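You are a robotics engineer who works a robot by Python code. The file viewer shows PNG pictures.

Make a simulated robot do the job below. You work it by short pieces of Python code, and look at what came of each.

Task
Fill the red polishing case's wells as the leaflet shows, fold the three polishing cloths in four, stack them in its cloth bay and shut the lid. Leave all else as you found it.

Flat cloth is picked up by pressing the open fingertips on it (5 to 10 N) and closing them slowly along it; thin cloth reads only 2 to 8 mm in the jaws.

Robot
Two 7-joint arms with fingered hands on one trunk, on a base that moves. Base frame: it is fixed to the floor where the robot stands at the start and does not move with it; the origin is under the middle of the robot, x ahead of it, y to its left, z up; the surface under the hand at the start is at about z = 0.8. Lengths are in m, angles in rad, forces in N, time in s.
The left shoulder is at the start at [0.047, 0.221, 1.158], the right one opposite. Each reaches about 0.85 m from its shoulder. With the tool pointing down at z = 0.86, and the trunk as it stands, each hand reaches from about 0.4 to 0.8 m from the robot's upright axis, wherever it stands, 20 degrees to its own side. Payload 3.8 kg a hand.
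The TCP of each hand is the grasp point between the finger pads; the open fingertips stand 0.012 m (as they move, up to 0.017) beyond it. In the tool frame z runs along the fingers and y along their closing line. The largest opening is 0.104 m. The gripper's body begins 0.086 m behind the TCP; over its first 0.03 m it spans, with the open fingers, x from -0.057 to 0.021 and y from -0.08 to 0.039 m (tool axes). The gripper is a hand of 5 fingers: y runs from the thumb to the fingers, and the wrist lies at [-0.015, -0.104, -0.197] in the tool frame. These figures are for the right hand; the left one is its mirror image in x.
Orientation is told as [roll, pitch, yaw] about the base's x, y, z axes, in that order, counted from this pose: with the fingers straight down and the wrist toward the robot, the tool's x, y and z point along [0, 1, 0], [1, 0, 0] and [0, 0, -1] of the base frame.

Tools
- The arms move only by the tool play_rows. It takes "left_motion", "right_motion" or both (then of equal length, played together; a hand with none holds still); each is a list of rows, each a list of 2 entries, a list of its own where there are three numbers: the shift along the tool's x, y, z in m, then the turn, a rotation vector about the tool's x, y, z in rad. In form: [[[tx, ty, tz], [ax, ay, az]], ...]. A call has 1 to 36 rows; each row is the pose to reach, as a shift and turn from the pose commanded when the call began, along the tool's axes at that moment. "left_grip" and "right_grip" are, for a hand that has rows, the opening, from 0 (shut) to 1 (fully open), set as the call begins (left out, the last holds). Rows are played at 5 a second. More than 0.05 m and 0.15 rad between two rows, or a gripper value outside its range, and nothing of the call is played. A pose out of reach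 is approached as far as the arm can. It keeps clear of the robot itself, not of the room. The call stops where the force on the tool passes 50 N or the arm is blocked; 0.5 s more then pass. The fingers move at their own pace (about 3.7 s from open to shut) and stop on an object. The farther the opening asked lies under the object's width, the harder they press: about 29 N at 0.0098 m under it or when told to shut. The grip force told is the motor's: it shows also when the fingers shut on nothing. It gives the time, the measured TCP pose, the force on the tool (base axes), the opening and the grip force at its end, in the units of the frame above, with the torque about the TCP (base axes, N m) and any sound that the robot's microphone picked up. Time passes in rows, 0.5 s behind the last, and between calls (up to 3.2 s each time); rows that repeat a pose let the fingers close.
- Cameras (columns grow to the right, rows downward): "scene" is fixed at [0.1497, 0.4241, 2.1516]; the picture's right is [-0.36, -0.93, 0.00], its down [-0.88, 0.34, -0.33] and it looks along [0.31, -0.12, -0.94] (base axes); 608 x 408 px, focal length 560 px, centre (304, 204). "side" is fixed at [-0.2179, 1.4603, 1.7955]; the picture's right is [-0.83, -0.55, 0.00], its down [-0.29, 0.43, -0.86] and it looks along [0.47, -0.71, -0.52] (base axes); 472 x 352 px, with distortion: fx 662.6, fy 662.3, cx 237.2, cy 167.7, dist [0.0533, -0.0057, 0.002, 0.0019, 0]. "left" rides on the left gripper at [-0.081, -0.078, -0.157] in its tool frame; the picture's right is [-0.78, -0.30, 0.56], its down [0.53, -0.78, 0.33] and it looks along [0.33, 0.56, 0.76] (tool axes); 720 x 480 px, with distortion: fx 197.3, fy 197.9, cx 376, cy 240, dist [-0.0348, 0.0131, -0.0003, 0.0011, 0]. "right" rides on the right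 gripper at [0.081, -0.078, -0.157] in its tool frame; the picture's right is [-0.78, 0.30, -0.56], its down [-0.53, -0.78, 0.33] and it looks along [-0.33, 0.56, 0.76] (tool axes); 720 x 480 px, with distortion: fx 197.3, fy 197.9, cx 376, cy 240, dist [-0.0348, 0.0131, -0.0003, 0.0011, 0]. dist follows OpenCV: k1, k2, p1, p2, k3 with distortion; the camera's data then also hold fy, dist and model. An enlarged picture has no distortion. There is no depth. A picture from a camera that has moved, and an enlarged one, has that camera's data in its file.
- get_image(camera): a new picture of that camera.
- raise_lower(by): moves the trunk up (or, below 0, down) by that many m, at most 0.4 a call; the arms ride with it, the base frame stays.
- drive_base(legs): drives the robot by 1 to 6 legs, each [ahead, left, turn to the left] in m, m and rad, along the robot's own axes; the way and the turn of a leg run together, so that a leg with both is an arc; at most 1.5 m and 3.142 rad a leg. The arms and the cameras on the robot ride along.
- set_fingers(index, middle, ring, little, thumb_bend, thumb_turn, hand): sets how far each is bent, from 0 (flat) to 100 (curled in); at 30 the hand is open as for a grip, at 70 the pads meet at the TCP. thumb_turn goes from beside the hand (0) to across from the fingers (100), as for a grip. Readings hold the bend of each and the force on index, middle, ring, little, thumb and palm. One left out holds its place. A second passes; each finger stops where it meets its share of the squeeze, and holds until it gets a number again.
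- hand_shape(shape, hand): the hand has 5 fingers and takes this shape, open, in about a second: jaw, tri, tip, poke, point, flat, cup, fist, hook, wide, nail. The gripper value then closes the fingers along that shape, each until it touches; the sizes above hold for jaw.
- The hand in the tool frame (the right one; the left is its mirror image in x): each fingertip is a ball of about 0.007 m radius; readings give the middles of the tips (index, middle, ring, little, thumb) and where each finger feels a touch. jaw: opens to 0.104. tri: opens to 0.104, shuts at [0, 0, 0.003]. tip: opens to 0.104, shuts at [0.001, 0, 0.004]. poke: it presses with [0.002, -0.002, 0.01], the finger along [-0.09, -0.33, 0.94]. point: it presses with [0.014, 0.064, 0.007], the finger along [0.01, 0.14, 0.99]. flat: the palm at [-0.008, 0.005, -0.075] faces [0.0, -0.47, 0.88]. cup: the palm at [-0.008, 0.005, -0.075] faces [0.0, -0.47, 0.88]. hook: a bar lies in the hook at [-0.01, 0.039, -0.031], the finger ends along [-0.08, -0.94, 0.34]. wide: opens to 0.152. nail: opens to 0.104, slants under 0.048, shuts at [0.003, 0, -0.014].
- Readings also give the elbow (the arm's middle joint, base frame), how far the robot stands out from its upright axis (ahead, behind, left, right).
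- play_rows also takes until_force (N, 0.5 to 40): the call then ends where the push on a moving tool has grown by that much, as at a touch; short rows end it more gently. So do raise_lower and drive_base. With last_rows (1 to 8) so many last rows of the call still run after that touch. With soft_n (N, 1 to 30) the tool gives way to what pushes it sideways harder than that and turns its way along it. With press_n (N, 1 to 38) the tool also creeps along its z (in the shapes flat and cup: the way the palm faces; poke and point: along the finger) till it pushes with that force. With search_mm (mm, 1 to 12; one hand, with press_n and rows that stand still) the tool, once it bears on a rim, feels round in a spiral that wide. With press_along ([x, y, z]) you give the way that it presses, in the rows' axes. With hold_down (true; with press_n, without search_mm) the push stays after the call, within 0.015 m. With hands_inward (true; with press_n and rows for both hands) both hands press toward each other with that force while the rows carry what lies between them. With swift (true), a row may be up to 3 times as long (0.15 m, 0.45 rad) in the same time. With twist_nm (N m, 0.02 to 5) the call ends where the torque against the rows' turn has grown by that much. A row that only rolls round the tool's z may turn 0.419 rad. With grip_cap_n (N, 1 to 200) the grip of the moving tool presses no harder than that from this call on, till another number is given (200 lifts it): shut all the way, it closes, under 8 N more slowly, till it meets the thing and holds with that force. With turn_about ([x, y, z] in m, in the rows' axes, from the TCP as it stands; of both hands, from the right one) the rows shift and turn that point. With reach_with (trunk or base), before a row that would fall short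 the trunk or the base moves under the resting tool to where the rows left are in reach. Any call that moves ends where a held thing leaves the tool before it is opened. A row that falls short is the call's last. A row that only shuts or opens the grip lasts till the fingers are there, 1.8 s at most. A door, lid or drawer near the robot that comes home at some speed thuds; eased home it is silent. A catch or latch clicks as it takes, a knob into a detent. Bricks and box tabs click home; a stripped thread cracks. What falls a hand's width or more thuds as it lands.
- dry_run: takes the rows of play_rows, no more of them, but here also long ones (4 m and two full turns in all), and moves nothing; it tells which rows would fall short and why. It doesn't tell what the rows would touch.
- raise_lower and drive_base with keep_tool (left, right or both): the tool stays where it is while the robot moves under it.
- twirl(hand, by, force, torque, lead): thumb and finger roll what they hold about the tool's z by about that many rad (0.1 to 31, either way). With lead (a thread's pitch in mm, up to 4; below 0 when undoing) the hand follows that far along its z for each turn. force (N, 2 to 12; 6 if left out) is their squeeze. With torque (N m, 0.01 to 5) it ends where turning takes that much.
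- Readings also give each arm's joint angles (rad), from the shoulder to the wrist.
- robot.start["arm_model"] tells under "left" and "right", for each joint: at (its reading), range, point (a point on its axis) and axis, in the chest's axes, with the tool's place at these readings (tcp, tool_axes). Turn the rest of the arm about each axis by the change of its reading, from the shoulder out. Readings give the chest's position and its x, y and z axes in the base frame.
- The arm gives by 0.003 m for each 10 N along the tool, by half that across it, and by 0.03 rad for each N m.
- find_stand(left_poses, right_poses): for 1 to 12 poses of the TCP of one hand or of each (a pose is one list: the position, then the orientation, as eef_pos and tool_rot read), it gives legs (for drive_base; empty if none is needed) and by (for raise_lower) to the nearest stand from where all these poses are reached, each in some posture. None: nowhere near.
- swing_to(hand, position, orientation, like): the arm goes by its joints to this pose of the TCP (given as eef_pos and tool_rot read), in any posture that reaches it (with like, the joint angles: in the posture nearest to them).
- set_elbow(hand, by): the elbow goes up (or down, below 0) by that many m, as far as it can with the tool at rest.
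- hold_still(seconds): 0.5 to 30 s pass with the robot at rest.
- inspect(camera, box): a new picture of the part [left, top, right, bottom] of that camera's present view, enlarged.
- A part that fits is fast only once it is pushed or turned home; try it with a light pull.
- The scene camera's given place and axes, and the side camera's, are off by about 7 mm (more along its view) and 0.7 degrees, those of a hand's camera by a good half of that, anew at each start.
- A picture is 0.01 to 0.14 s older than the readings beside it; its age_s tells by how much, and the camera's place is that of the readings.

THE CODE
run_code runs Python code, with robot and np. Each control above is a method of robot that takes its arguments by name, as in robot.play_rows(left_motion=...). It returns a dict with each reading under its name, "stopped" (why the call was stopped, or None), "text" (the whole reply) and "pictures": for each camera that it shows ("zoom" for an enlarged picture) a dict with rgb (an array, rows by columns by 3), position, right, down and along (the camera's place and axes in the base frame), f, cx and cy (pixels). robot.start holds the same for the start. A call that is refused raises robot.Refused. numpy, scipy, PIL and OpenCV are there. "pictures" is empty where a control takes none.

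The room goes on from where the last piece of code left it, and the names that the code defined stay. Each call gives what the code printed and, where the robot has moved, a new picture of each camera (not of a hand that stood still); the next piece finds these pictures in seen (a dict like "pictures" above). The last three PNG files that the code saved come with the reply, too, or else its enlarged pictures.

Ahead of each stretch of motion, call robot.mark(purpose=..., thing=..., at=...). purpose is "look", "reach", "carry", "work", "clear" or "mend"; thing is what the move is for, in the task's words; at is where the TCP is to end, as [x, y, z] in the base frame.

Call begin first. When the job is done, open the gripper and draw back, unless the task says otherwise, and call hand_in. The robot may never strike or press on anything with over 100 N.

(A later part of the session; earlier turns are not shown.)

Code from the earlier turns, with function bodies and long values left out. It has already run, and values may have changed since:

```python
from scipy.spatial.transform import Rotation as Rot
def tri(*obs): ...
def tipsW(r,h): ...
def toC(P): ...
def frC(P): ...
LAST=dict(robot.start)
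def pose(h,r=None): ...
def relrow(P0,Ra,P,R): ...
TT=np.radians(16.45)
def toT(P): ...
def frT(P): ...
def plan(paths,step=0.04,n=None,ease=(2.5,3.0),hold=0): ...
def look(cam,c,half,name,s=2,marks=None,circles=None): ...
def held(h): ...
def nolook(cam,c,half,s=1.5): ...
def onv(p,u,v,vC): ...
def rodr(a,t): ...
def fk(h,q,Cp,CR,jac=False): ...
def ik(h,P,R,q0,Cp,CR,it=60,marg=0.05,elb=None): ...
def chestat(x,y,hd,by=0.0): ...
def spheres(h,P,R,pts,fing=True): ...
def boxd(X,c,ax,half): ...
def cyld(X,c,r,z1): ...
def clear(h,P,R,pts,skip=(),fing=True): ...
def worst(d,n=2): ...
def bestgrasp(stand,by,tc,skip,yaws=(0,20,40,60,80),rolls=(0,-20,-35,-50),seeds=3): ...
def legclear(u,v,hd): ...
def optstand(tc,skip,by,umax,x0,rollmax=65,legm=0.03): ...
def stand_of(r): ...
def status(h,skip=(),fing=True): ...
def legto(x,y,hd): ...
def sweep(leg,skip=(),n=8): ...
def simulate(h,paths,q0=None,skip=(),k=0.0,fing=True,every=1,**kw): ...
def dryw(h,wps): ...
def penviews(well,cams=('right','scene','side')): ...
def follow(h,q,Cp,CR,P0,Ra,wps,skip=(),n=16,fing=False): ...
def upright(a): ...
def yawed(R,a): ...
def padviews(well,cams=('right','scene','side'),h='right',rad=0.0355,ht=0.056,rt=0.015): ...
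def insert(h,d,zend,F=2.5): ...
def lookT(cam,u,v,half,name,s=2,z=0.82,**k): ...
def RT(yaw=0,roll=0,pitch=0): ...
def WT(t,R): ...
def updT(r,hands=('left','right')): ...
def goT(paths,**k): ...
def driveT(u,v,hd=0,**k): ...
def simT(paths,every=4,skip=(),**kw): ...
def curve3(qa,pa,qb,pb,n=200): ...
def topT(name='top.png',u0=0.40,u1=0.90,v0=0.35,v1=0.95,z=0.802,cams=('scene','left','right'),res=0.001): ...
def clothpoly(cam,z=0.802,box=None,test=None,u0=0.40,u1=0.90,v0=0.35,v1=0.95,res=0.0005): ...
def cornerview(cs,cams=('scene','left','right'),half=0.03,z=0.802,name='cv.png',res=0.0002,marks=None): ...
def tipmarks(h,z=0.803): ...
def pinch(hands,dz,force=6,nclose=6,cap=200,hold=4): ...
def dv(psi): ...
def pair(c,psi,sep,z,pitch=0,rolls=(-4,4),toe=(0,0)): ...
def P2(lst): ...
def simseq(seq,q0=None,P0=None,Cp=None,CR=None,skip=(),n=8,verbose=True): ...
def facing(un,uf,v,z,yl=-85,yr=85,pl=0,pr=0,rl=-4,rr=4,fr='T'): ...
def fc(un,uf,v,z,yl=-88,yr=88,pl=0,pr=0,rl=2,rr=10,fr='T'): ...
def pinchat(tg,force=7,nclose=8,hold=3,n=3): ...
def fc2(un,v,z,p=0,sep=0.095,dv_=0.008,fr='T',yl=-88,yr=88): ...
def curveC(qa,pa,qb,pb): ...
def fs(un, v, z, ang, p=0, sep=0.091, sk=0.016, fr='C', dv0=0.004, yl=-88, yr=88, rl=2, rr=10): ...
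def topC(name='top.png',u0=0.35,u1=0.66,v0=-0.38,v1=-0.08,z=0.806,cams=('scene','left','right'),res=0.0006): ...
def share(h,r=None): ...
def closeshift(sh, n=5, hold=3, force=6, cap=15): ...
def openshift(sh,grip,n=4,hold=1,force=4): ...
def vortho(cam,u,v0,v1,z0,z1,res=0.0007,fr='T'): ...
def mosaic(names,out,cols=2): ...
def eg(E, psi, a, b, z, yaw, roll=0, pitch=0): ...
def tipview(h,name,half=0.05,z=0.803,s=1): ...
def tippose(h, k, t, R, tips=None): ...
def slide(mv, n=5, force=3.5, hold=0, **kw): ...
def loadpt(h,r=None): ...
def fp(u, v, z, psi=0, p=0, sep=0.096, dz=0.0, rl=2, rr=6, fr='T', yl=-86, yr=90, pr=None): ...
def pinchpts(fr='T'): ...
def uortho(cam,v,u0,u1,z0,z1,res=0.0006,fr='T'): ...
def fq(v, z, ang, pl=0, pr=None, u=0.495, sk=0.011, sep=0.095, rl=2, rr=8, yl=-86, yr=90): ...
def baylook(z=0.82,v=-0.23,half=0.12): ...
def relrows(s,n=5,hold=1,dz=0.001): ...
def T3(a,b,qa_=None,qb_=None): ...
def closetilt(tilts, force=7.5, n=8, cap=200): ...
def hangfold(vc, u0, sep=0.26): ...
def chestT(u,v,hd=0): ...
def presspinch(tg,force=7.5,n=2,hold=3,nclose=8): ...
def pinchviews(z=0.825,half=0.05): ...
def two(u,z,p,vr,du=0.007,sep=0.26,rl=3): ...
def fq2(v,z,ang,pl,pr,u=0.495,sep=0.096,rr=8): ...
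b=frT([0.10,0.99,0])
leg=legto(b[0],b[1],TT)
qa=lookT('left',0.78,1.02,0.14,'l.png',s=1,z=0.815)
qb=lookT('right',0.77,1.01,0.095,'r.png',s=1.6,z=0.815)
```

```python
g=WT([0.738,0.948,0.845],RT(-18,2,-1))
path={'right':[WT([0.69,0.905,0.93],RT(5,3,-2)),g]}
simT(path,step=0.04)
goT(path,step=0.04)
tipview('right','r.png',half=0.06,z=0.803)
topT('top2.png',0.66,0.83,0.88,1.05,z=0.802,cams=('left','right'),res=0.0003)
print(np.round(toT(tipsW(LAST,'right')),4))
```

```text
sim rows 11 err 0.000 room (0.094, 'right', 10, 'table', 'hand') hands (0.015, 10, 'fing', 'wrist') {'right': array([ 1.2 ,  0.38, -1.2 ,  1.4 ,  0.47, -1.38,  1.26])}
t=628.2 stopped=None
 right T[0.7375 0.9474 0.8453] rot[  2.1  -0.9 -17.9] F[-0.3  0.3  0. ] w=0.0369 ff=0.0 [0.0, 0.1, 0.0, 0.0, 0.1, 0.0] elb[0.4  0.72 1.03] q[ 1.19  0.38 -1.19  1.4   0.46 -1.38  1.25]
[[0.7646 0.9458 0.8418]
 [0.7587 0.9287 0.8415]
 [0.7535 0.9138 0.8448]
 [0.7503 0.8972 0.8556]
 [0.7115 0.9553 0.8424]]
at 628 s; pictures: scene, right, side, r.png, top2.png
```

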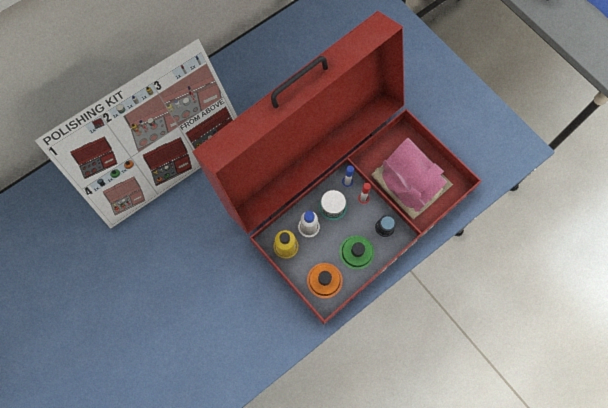

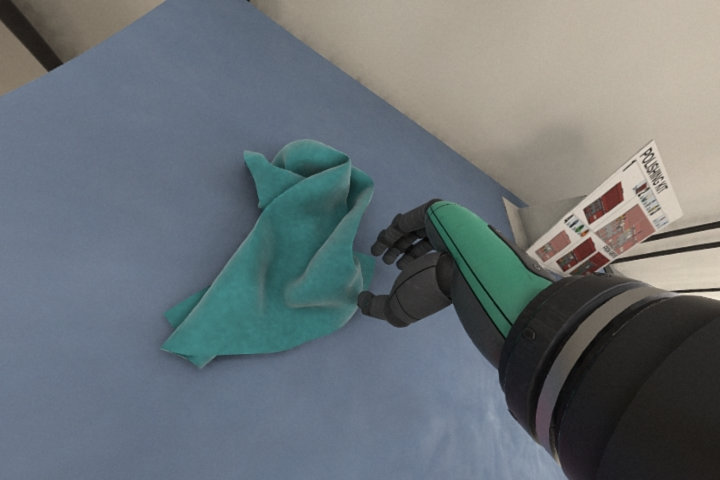

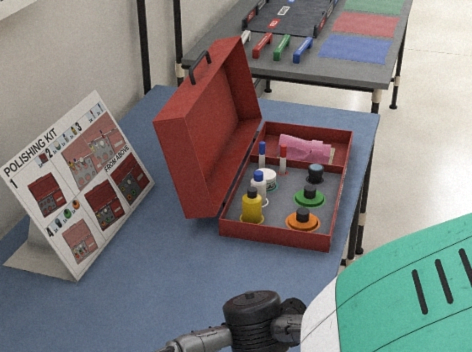

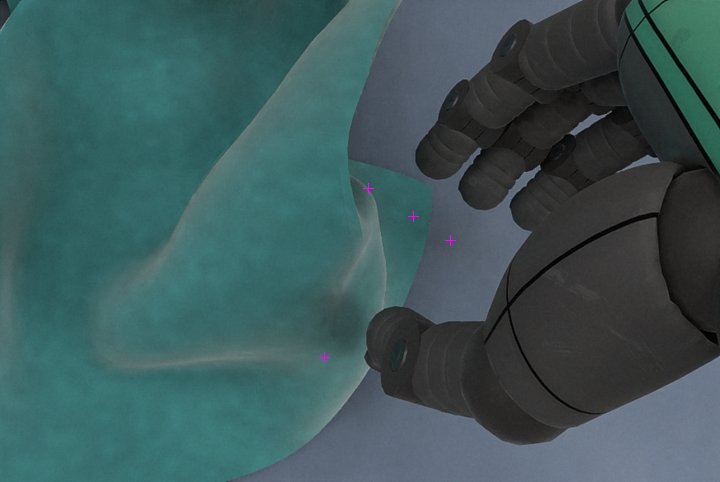

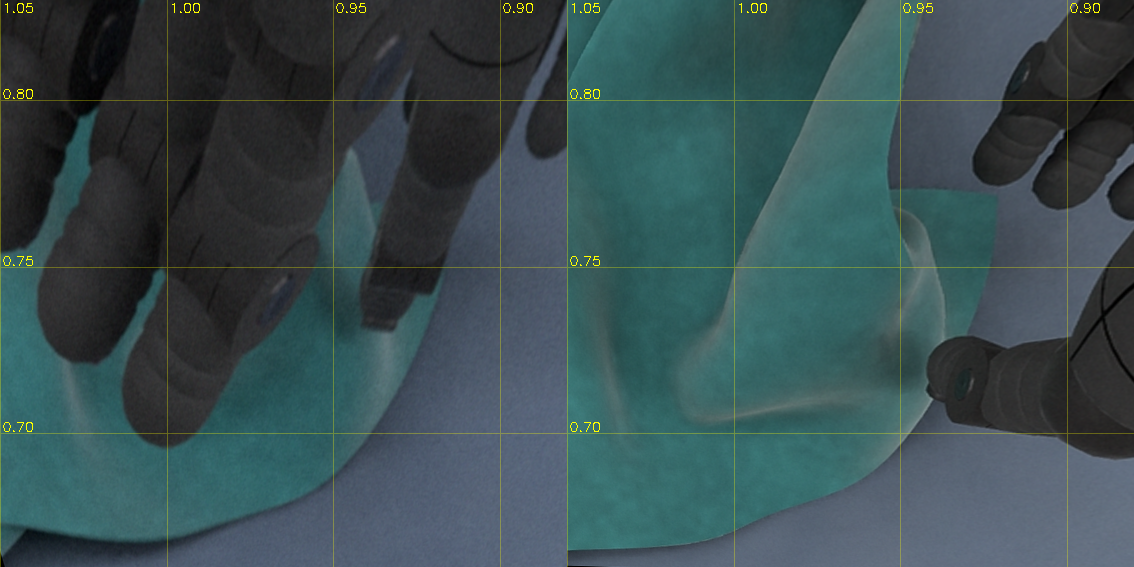

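```python
robot.mark(purpose='work',thing='teal polishing cloth (draw its corner out flat)',at=[float(x) for x in frT([0.79,0.875,0.813])])
g=WT([0.757,0.9365,0.8205],RT(-8,4,0))
pl=[WT([0.58,1.17,0.97],RT(-20,-3,-5))]
path={'right':[WT([0.752,0.934,0.845],RT(-11,3,0)),g],'left':pl}
simT(path,n=8)
goT(path,n=8,right_grip=0.0)
tipview('right','r.png',half=0.05,z=0.803)
print(np.round(toT(tipsW(LAST,'right')),4))
```

```text
sim rows 8 err 0.000 room (0.069, 'right', 7, 'table', 'hand') hands (0.019, 0, 'fing', 'wrist') {'right': array([ 1.17,  0.41, -1.18,  1.3 ,  0.56, -1.16,  1.04]), 'left': array([ 1.94,  1.2 , -1.83,  2.27,  1.08, -0.94,  0.94])}
t=630.3 stopped=None
 right T[0.7574 0.9364 0.8204] rot[ 3.8 -0.1 -8.3] F[-0.1  0.2 -0.1] w=0.0000 ff=3.3 [0.0, 0.0, 0.1, 0.0, 0.1, 0.0] elb[0.4  0.71 1.02] q[ 1.16  0.41 -1.17  1.3   0.55 -1.17  1.04]
 left T[0.5796 1.1705 0.9698] rot[ -2.9  -5.  -19.7] F[-0.4  0.1  0.3] w=0.0346 ff=0.0 [0.0, 0.0, 0.1, 0.0, 0.1, 0.1] elb[0.29 1.51 1.18] q[ 1.9   1.2  -1.78  2.27  1.08 -0.96  0.93]
[[0.7625 0.9422 0.8167]
 [0.7571 0.9254 0.8166]
 [0.7577 0.9096 0.8175]
 [0.7567 0.8924 0.8294]
 [0.7529 0.937  0.8185]]
at 630 s; pictures: scene, right, left, side, r.png
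```

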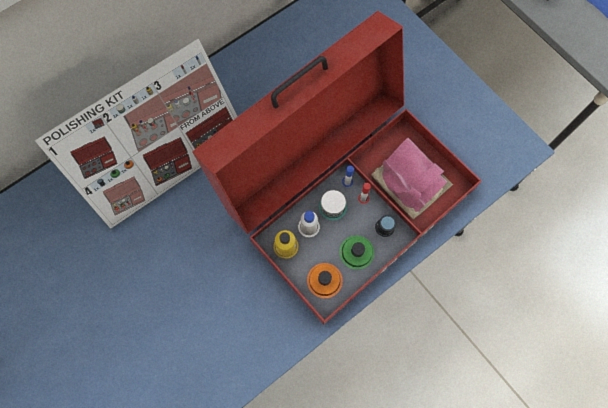

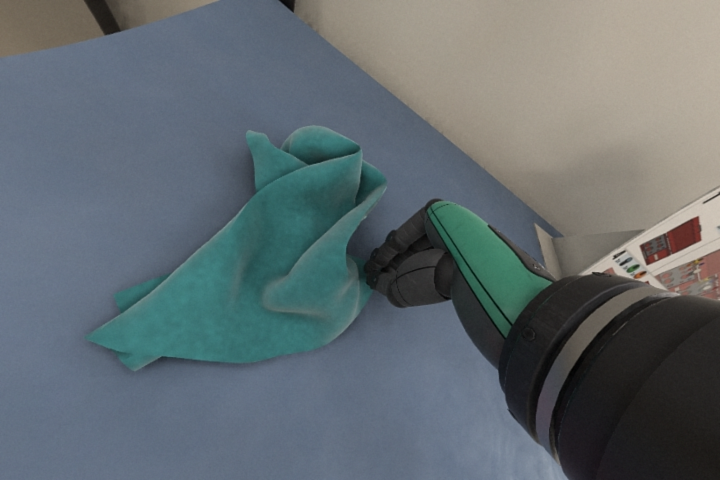

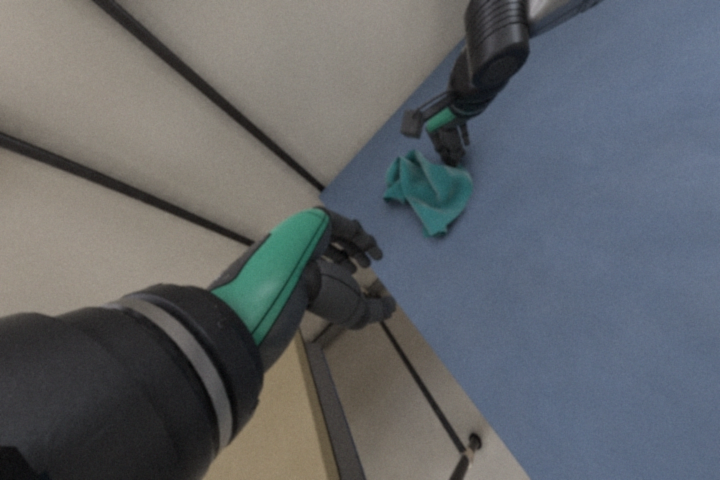

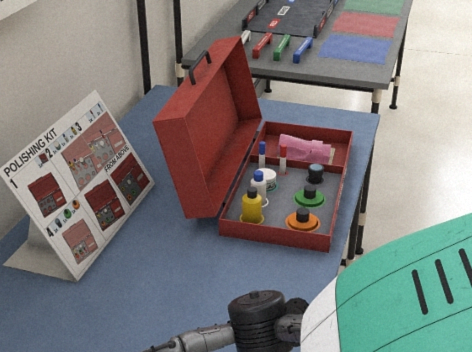

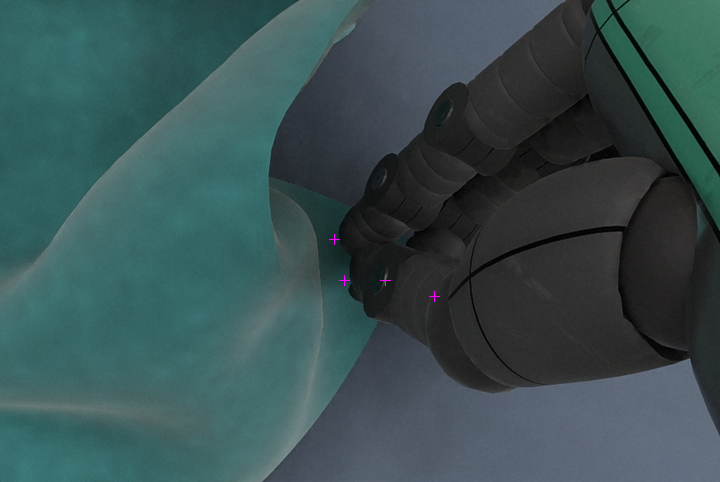

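```python
P0,R0=pose('right'); Rg=RT(-8,2,0)
p1=frT([0.7575,0.9385,0.8155]); d=frT([0.033,-0.095,0])
fr=[0,0,0,0.08,0.22,0.40,0.58,0.76,0.91,1.0]
rows=[relrow(P0,R0,p1+d*f,Rg) for f in fr]
updT(robot.play_rows(right_motion=rows,press_n=4),('right',))
topT('top.png',0.62,0.96,0.80,1.15,z=0.802,cams=('left','right'),res=0.0005)
lookT('right',0.78,0.90,0.08,'r.png',s=1.3,z=0.81)
print(np.round(toT(tipsW(LAST,'right')),4))
```

```text
Traceback (most recent call last):
  File "code266", line 5, in <module>
    updT(robot.play_rows(right_motion=rows,press_n=4),('right',))
         ~~~~~~~~~~~~~~~^^^^^^^^^^^^^^^^^^^^^^^^^^^^^
Refused: row 1 steps farther than a row can; nothing moved
at 630 s; pictures: scene, side
```

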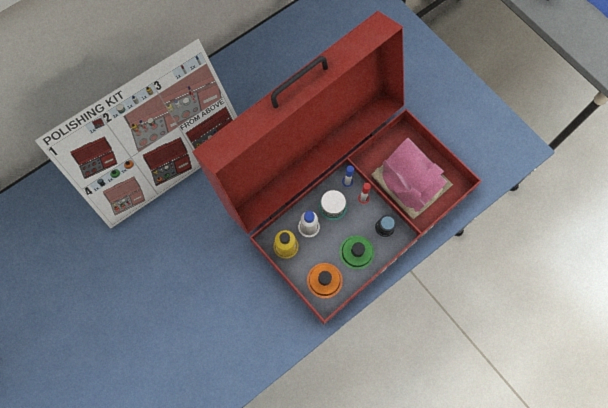

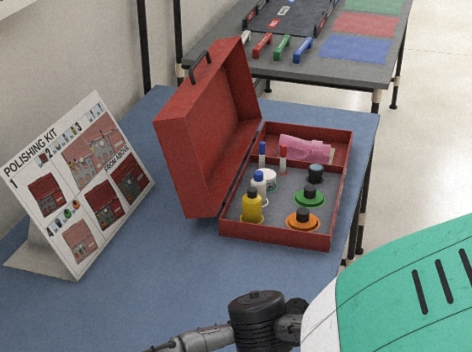

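```python
R0=np.array([[0,1.,0],[1,0,0],[0,0,-1]])
Pa_,Ra_=pose('right'); Rg=RT(-8,2,0)
ang=np.degrees(np.linalg.norm(Rot.from_matrix(Ra_.T@Rg).as_rotvec())); print('turn',ang); assert ang<3
print(np.round(toT(tipsW(LAST,'right')),4)[0])
p1=frT([0.7575,0.9385,0.8155]); dd=frT([0.033,-0.095,0])
rows=[relrow(Pa_,Ra_,p1+dd*f,Rg) for f in [0,0,0,0.08,0.22,0.40,0.58,0.76,0.91,1.0]]
updT(robot.play_rows(right_motion=rows,press_n=4),('right',))
topT('top.png',0.62,0.96,0.80,1.15,z=0.802,cams=('left','right'),res=0.0005)
lookT('right',0.78,0.90,0.08,'r.png',s=1.3,z=0.81)
print(np.round(toT(tipsW(LAST,'right')),4))
```

```text
turn 1.8033096134471063
[0.7625 0.9422 0.8167]
t=632.7 stopped=None
 right T[0.7908 0.8446 0.814 ] rot[ 2.3  0.1 -7.6] F[-0.6  1.1  3.5] w=0.0000 ff=28.8 [0.0, 0.1, 0.1, 0.0, 0.1, 0.0] elb[0.39 0.69 1.03] q[ 1.17  0.49 -1.1   1.15  0.65 -1.04  0.81]
[[0.7937 0.8512 0.8106]
 [0.7893 0.8349 0.811 ]
 [0.7875 0.8176 0.811 ]
 [0.7875 0.8016 0.8246]
 [0.7905 0.844  0.8138]]
at 634 s; pictures: scene, right, side, top.png, r.png
```

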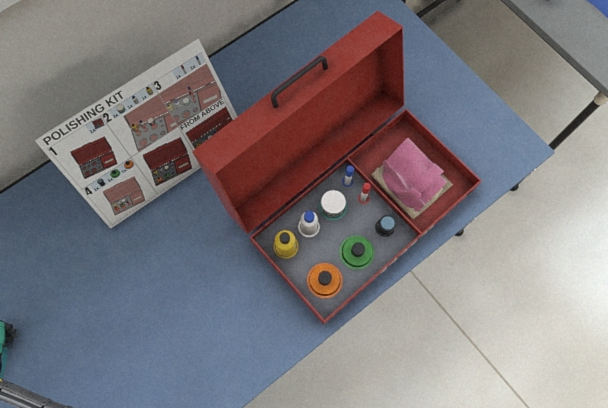

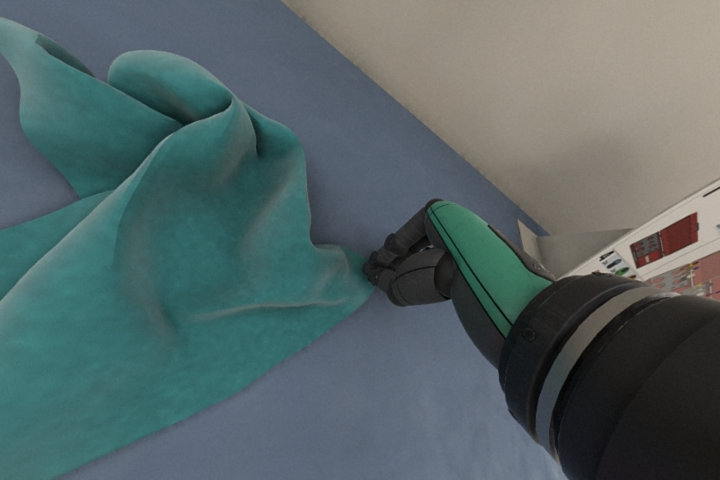

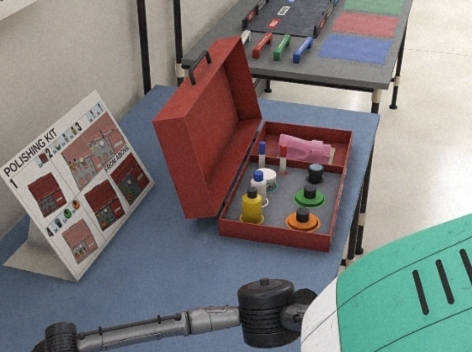

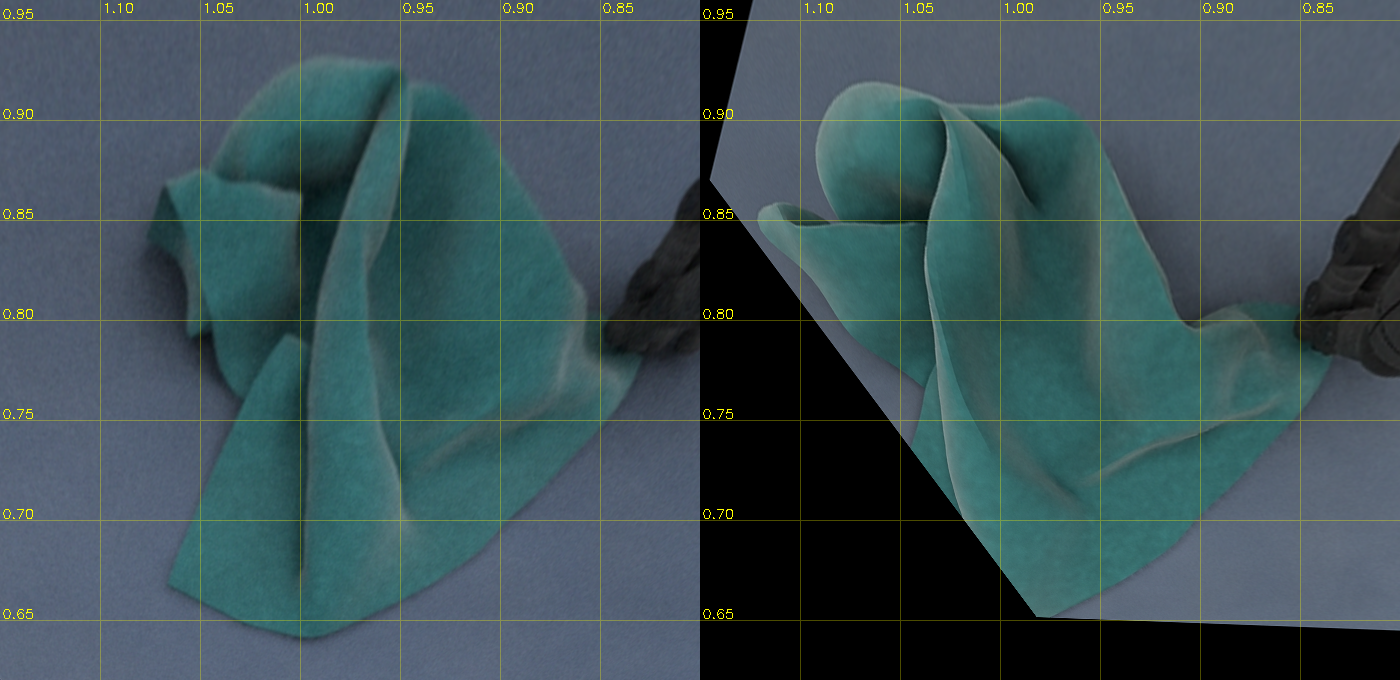

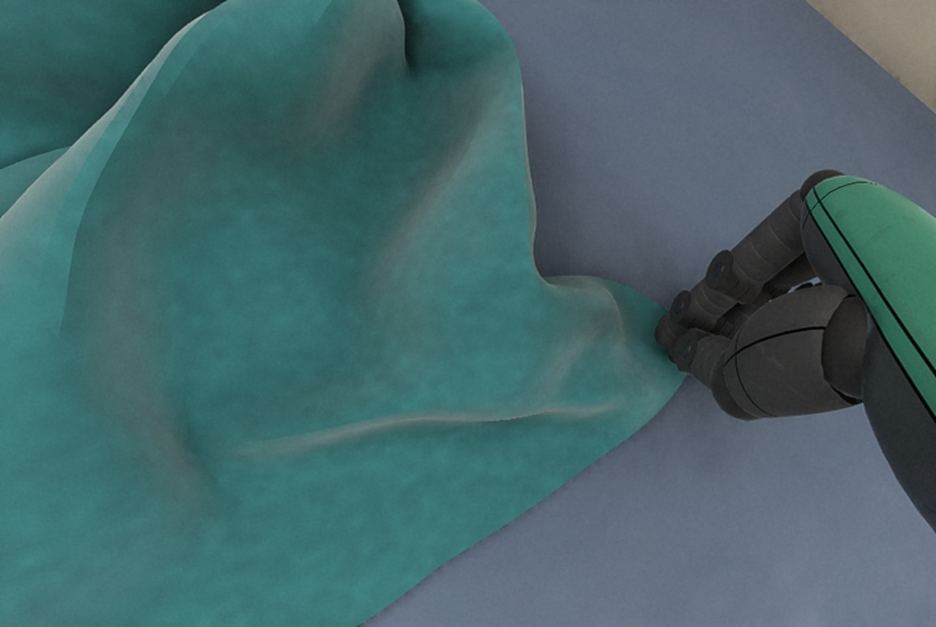

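```python
robot.mark(purpose='work',thing='teal polishing cloth (draw its hem straight)',at=[float(x) for x in frT([0.635,0.768,0.814])])
path={'right':[WT([0.725,0.785,0.8142],RT(-28,2,0)),WT([0.635,0.768,0.8142],RT(-55,2,0))]}
simT(path,step=0.022)
rows,_=plan(path,step=0.022,ease=(1.5,2.0))
print(robot.dry_run(**rows)['text'][:60])
updT(robot.play_rows(**rows,press_n=4),('right',))
topT('top.png',0.56,0.96,0.70,1.15,z=0.802,cams=('scene','left','right'),res=0.0008)
lookT('right',0.66,0.82,0.08,'r.png',s=1.3,z=0.81)
print(np.round(toT(tipsW(LAST,'right')),4))
```

```text
sim rows 16 err 0.000 room (0.063, 'right', 0, 'table', 'hand') hands (0.208, 0, 'fing', 'cam') {'right': array([ 0.92,  0.79, -1.04,  1.8 ,  0.41, -1.71,  1.75])}
every row is in reach
right fingertips at the last pose, as 
t=637.3 stopped=None
 right T[0.6356 0.7679 0.8127] rot[  2.4  -0.2 -55. ] F[1.2 0.2 4.2] w=0.0000 ff=29.3 [0.0, 0.1, 0.0, 0.0, 0.0, 0.1] elb[0.32 0.62 1.  ] q[ 0.88  0.78 -0.99  1.8   0.37 -1.72  1.73]
[[0.6424 0.7701 0.8093]
 [0.6274 0.7623 0.8097]
 [0.6135 0.7519 0.8097]
 [0.6017 0.7411 0.8232]
 [0.6349 0.7676 0.8125]]
at 638 s; pictures: scene, right, side, top.png, r.png
```

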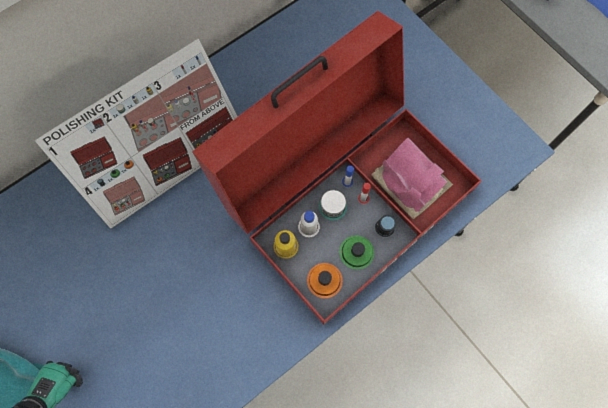

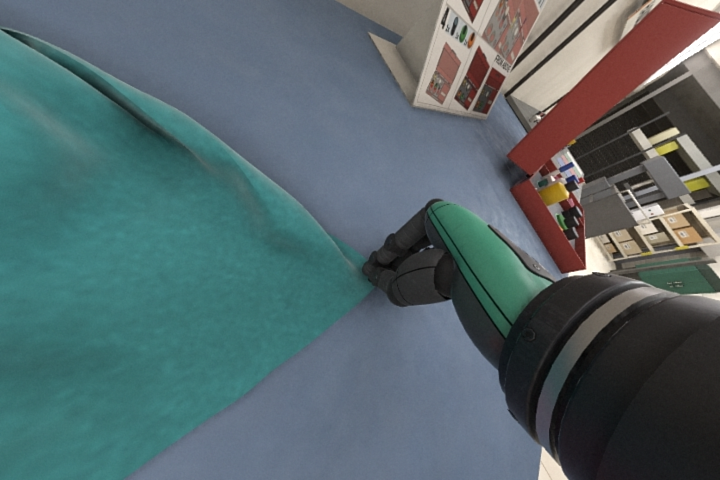

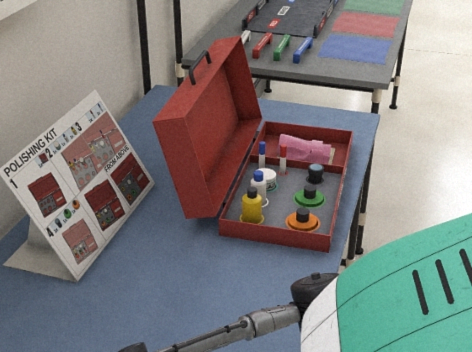

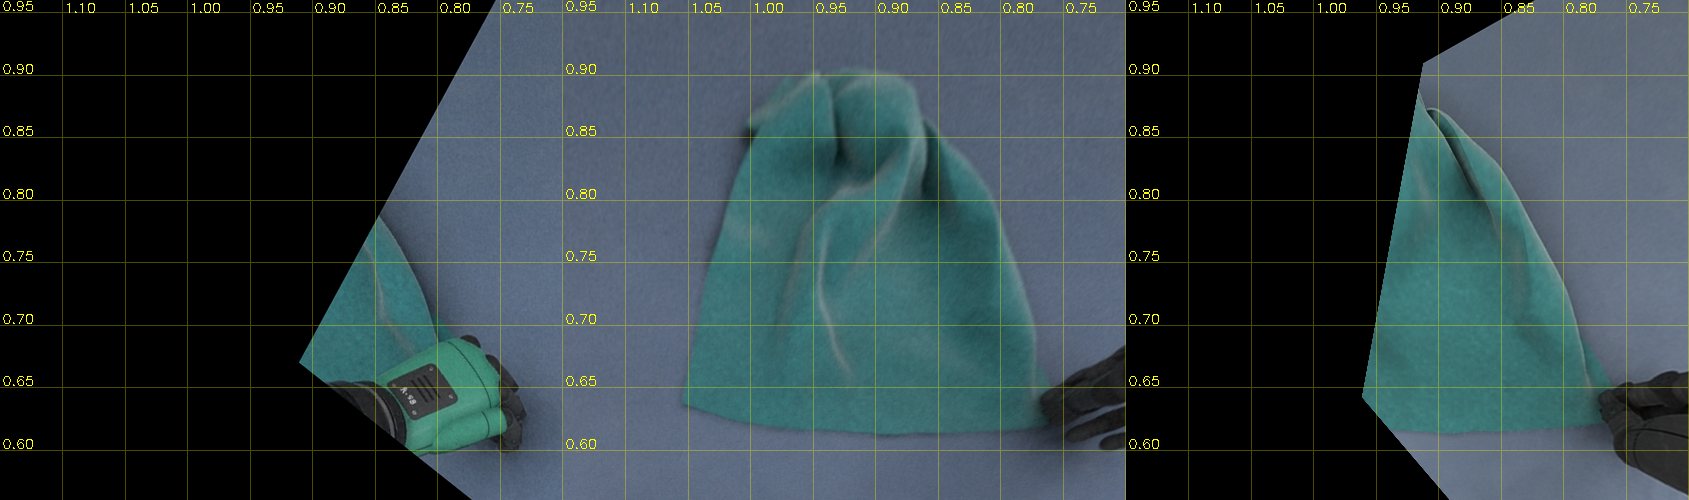

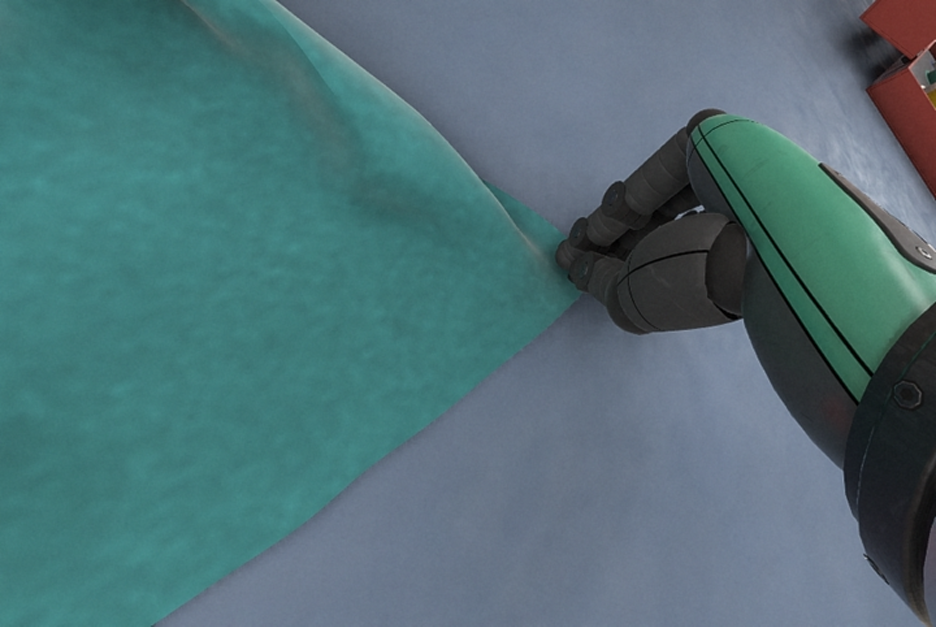

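```python
updT(LAST)
cornerview([(0.66,1.03),(0.655,0.785)],cams=('left','right'),half=0.055,z=0.802,name='cv.png',res=0.00025)
qa=lookT('left',0.67,0.79,0.06,'l.png',s=1,z=0.81); qb=lookT('right',0.67,0.79,0.06,'r.png',s=1,z=0.81); lookT('scene',0.68,0.79,0.06,'c.png',s=1.18,z=0.81)
mosaic(['l.png','r.png','c.png'],'m.png')
```

```text
t=637.3 stopped=None
 left T[0.5796 1.1702 0.9698] rot[ -2.9  -5.  -19.7] F[-0.3  0.1  0.2] w=0.0346 ff=0.0 [0.0, 0.1, 0.0, 0.1, 0.0, 0.1] elb[0.29 1.51 1.18] q[ 1.9   1.2  -1.78  2.27  1.08 -0.96  0.93]
 right T[0.6356 0.7679 0.8127] rot[  2.4  -0.2 -55. ] F[1.2 0.2 4.2] w=0.0000 ff=29.3 [0.0, 0.1, 0.0, 0.0, 0.0, 0.1] elb[0.32 0.62 1.  ] q[ 0.88  0.78 -0.99  1.8   0.37 -1.72  1.73]
  * left_mean force: [0.36, -0.59, 7.28]
  * left_touch: [None, None, None, None, [0.0013, -0.0201, 0.0113]]
  * right_mean force: [-0.45, -0.39, 9.02]
  * the left hand was carried 0.012 m aside: 
  * right_touch: [[0.0082, 0.0125, 0.0049], [-0.0066, 0.0115, 0.0047], None, None, [0.0009, -0.0185, 0.0041]]
at 642 s; pictures: r.png, c.png, m.png
```

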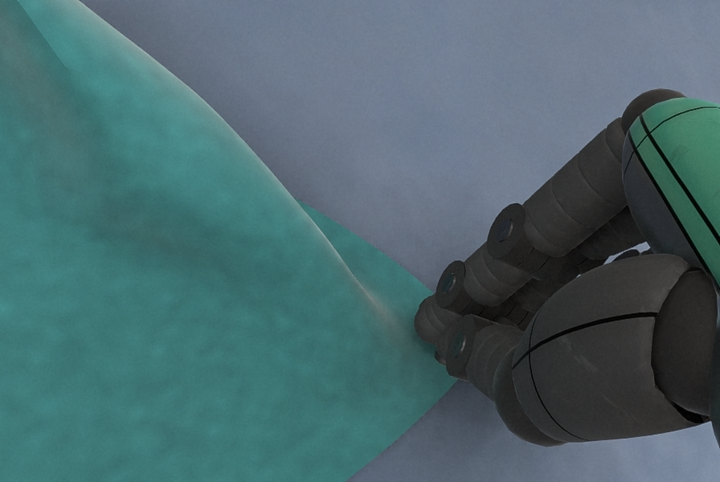

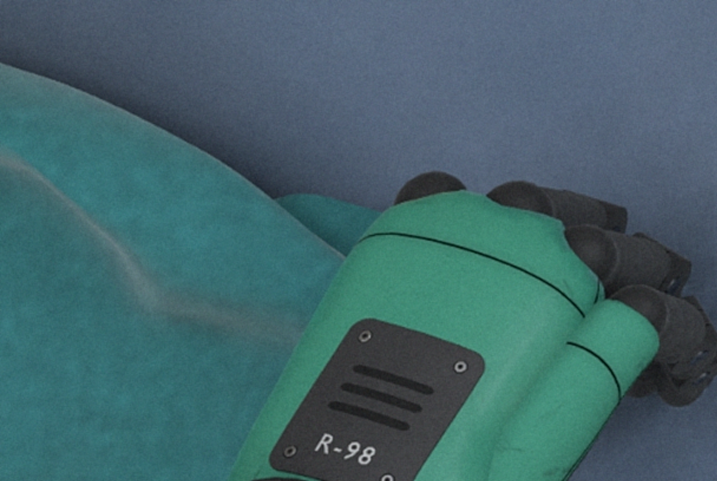

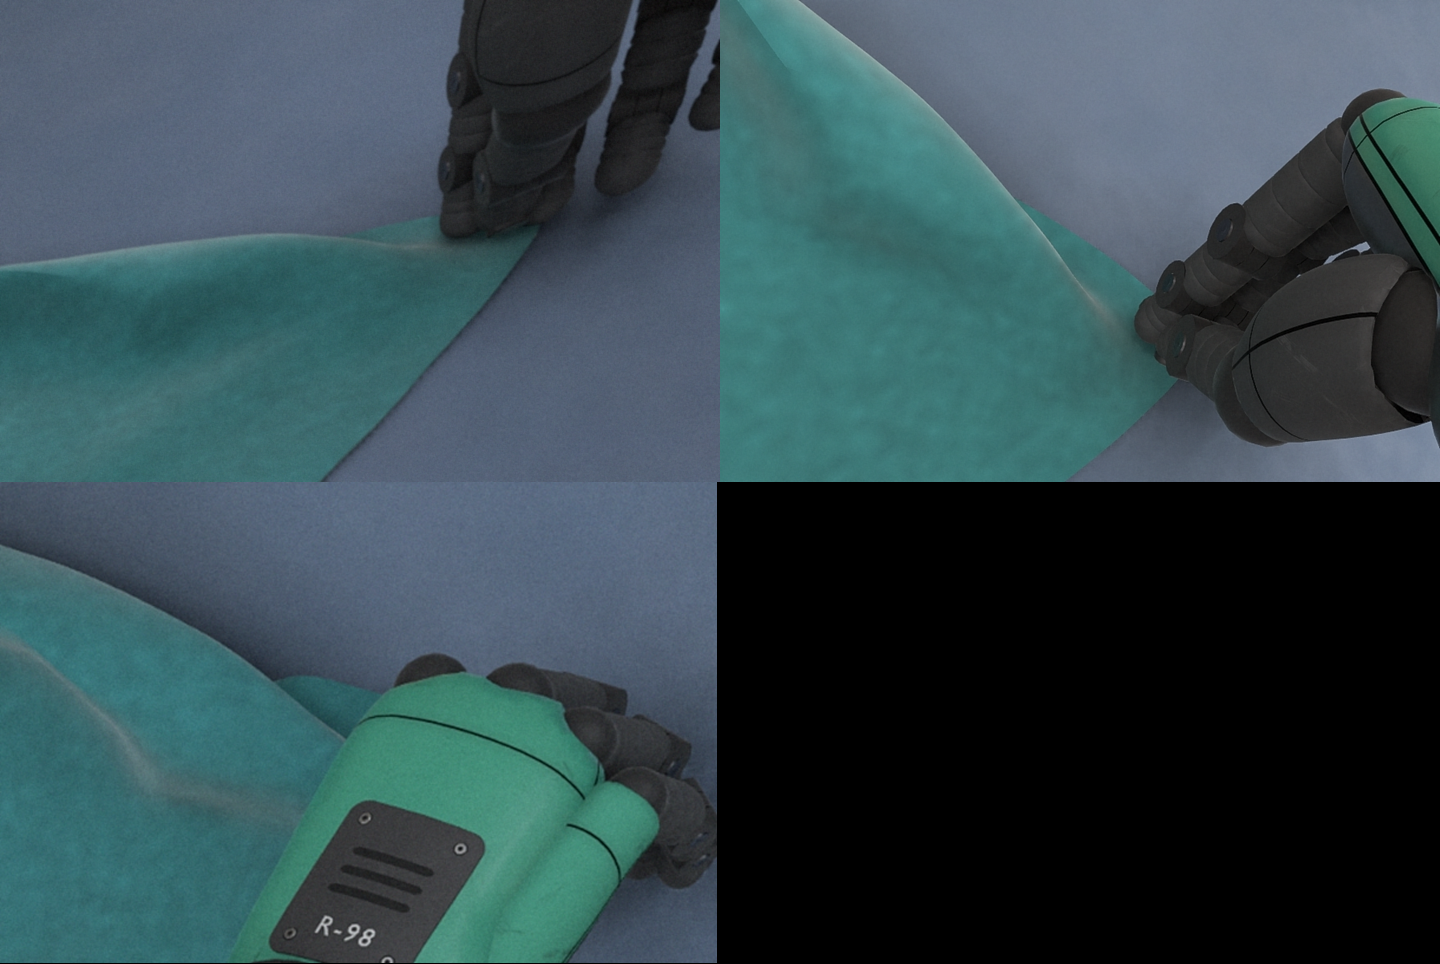

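View /workdir/runs/start0/cv.png

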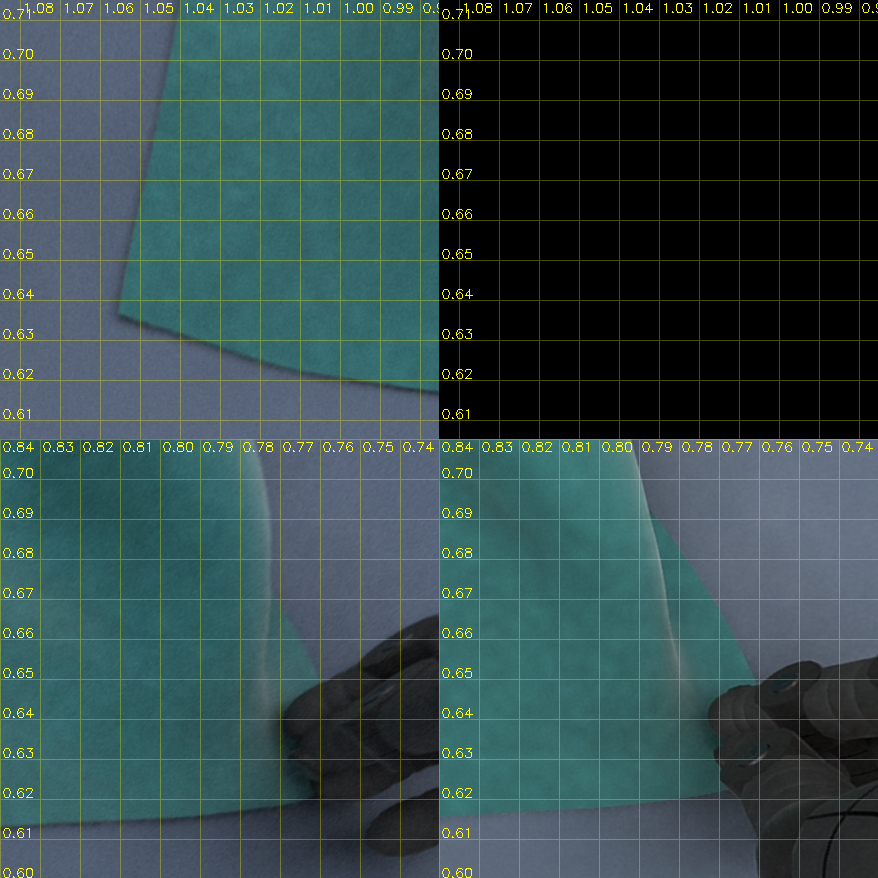

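```python
robot.mark(purpose='reach',thing='teal polishing cloth (two corners of its near hem)',at=[float(x) for x in frT([0.653,0.799,0.815])])
gl=WT([0.665,1.0235,0.838],RT(-17,-1.5,-1)); gr=WT([0.653,0.799,0.842],RT(18,1.5,-1))
path={'right':[WT([0.636,0.768,0.836],RT(-50,2,0)),WT([0.643,0.78,0.852],RT(-15,2,-1)),gr],'left':[WT([0.64,1.07,0.89],RT(-18,-2,-2)),gl]}
simT(path,step=0.04)
goT(path,step=0.04,left_grip=0.37,right_grip=0.37)
tipview('left','l.png',half=0.05,z=0.802); tipview('right','r.png',half=0.05,z=0.802)
mosaic(['l.png','r.png'],'m.png')
cornerview([(0.66,1.03),(0.655,0.785)],cams=('left','right'),half=0.055,z=0.802,name='cv.png',res=0.00025)
for h in ('left','right'): print(h,np.round(toT(tipsW(LAST,h)),4))
```

```text
sim rows 14 err 0.000 room (0.069, 'right', 0, 'table', 'hand') hands (0.067, 13, 'cam', 'cam') {'right': array([ 0.95,  1.05, -1.01,  1.83,  0.96, -0.93,  0.45]), 'left': array([ 1.63,  0.49, -1.84,  1.66,  0.84, -0.92,  1.23])}
t=645.1 stopped=None
 right T[0.6521 0.7986 0.8391] rot[ 1.6 -0.5 17.9] F[-0.2  0.3 -0.2] w=0.0361 ff=0.1 [0.0, 0.1, 0.1, 0.0, 0.1, 0.1] elb[0.28 0.57 1.05] q[ 0.94  1.04 -0.99  1.83  0.96 -0.94  0.44]
 left T[0.6646 1.0228 0.8381] rot[ -1.8  -1.  -17. ] F[-0.4  0.   0.4] w=0.0348 ff=0.1 [0.0, 0.0, 0.0, 0.0, 0.0, 0.0] elb[0.43 1.36 1.13] q[ 1.65  0.49 -1.86  1.67  0.85 -0.91  1.24]
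left [[0.6885 1.0097 0.8347]
 [0.6928 1.0251 0.8334]
 [0.6983 1.0409 0.8363]
 [0.705  1.0568 0.8487]
 [0.6392 1.0305 0.8335]]
right [[0.6749 0.8119 0.8359]
 [0.6802 0.7961 0.8347]
 [0.6866 0.7797 0.8387]
 [0.6923 0.7668 0.8505]
 [0.6274 0.7895 0.8359]]
at 645 s; pictures: scene, right, left, side, r.png, m.png, cv.png
```

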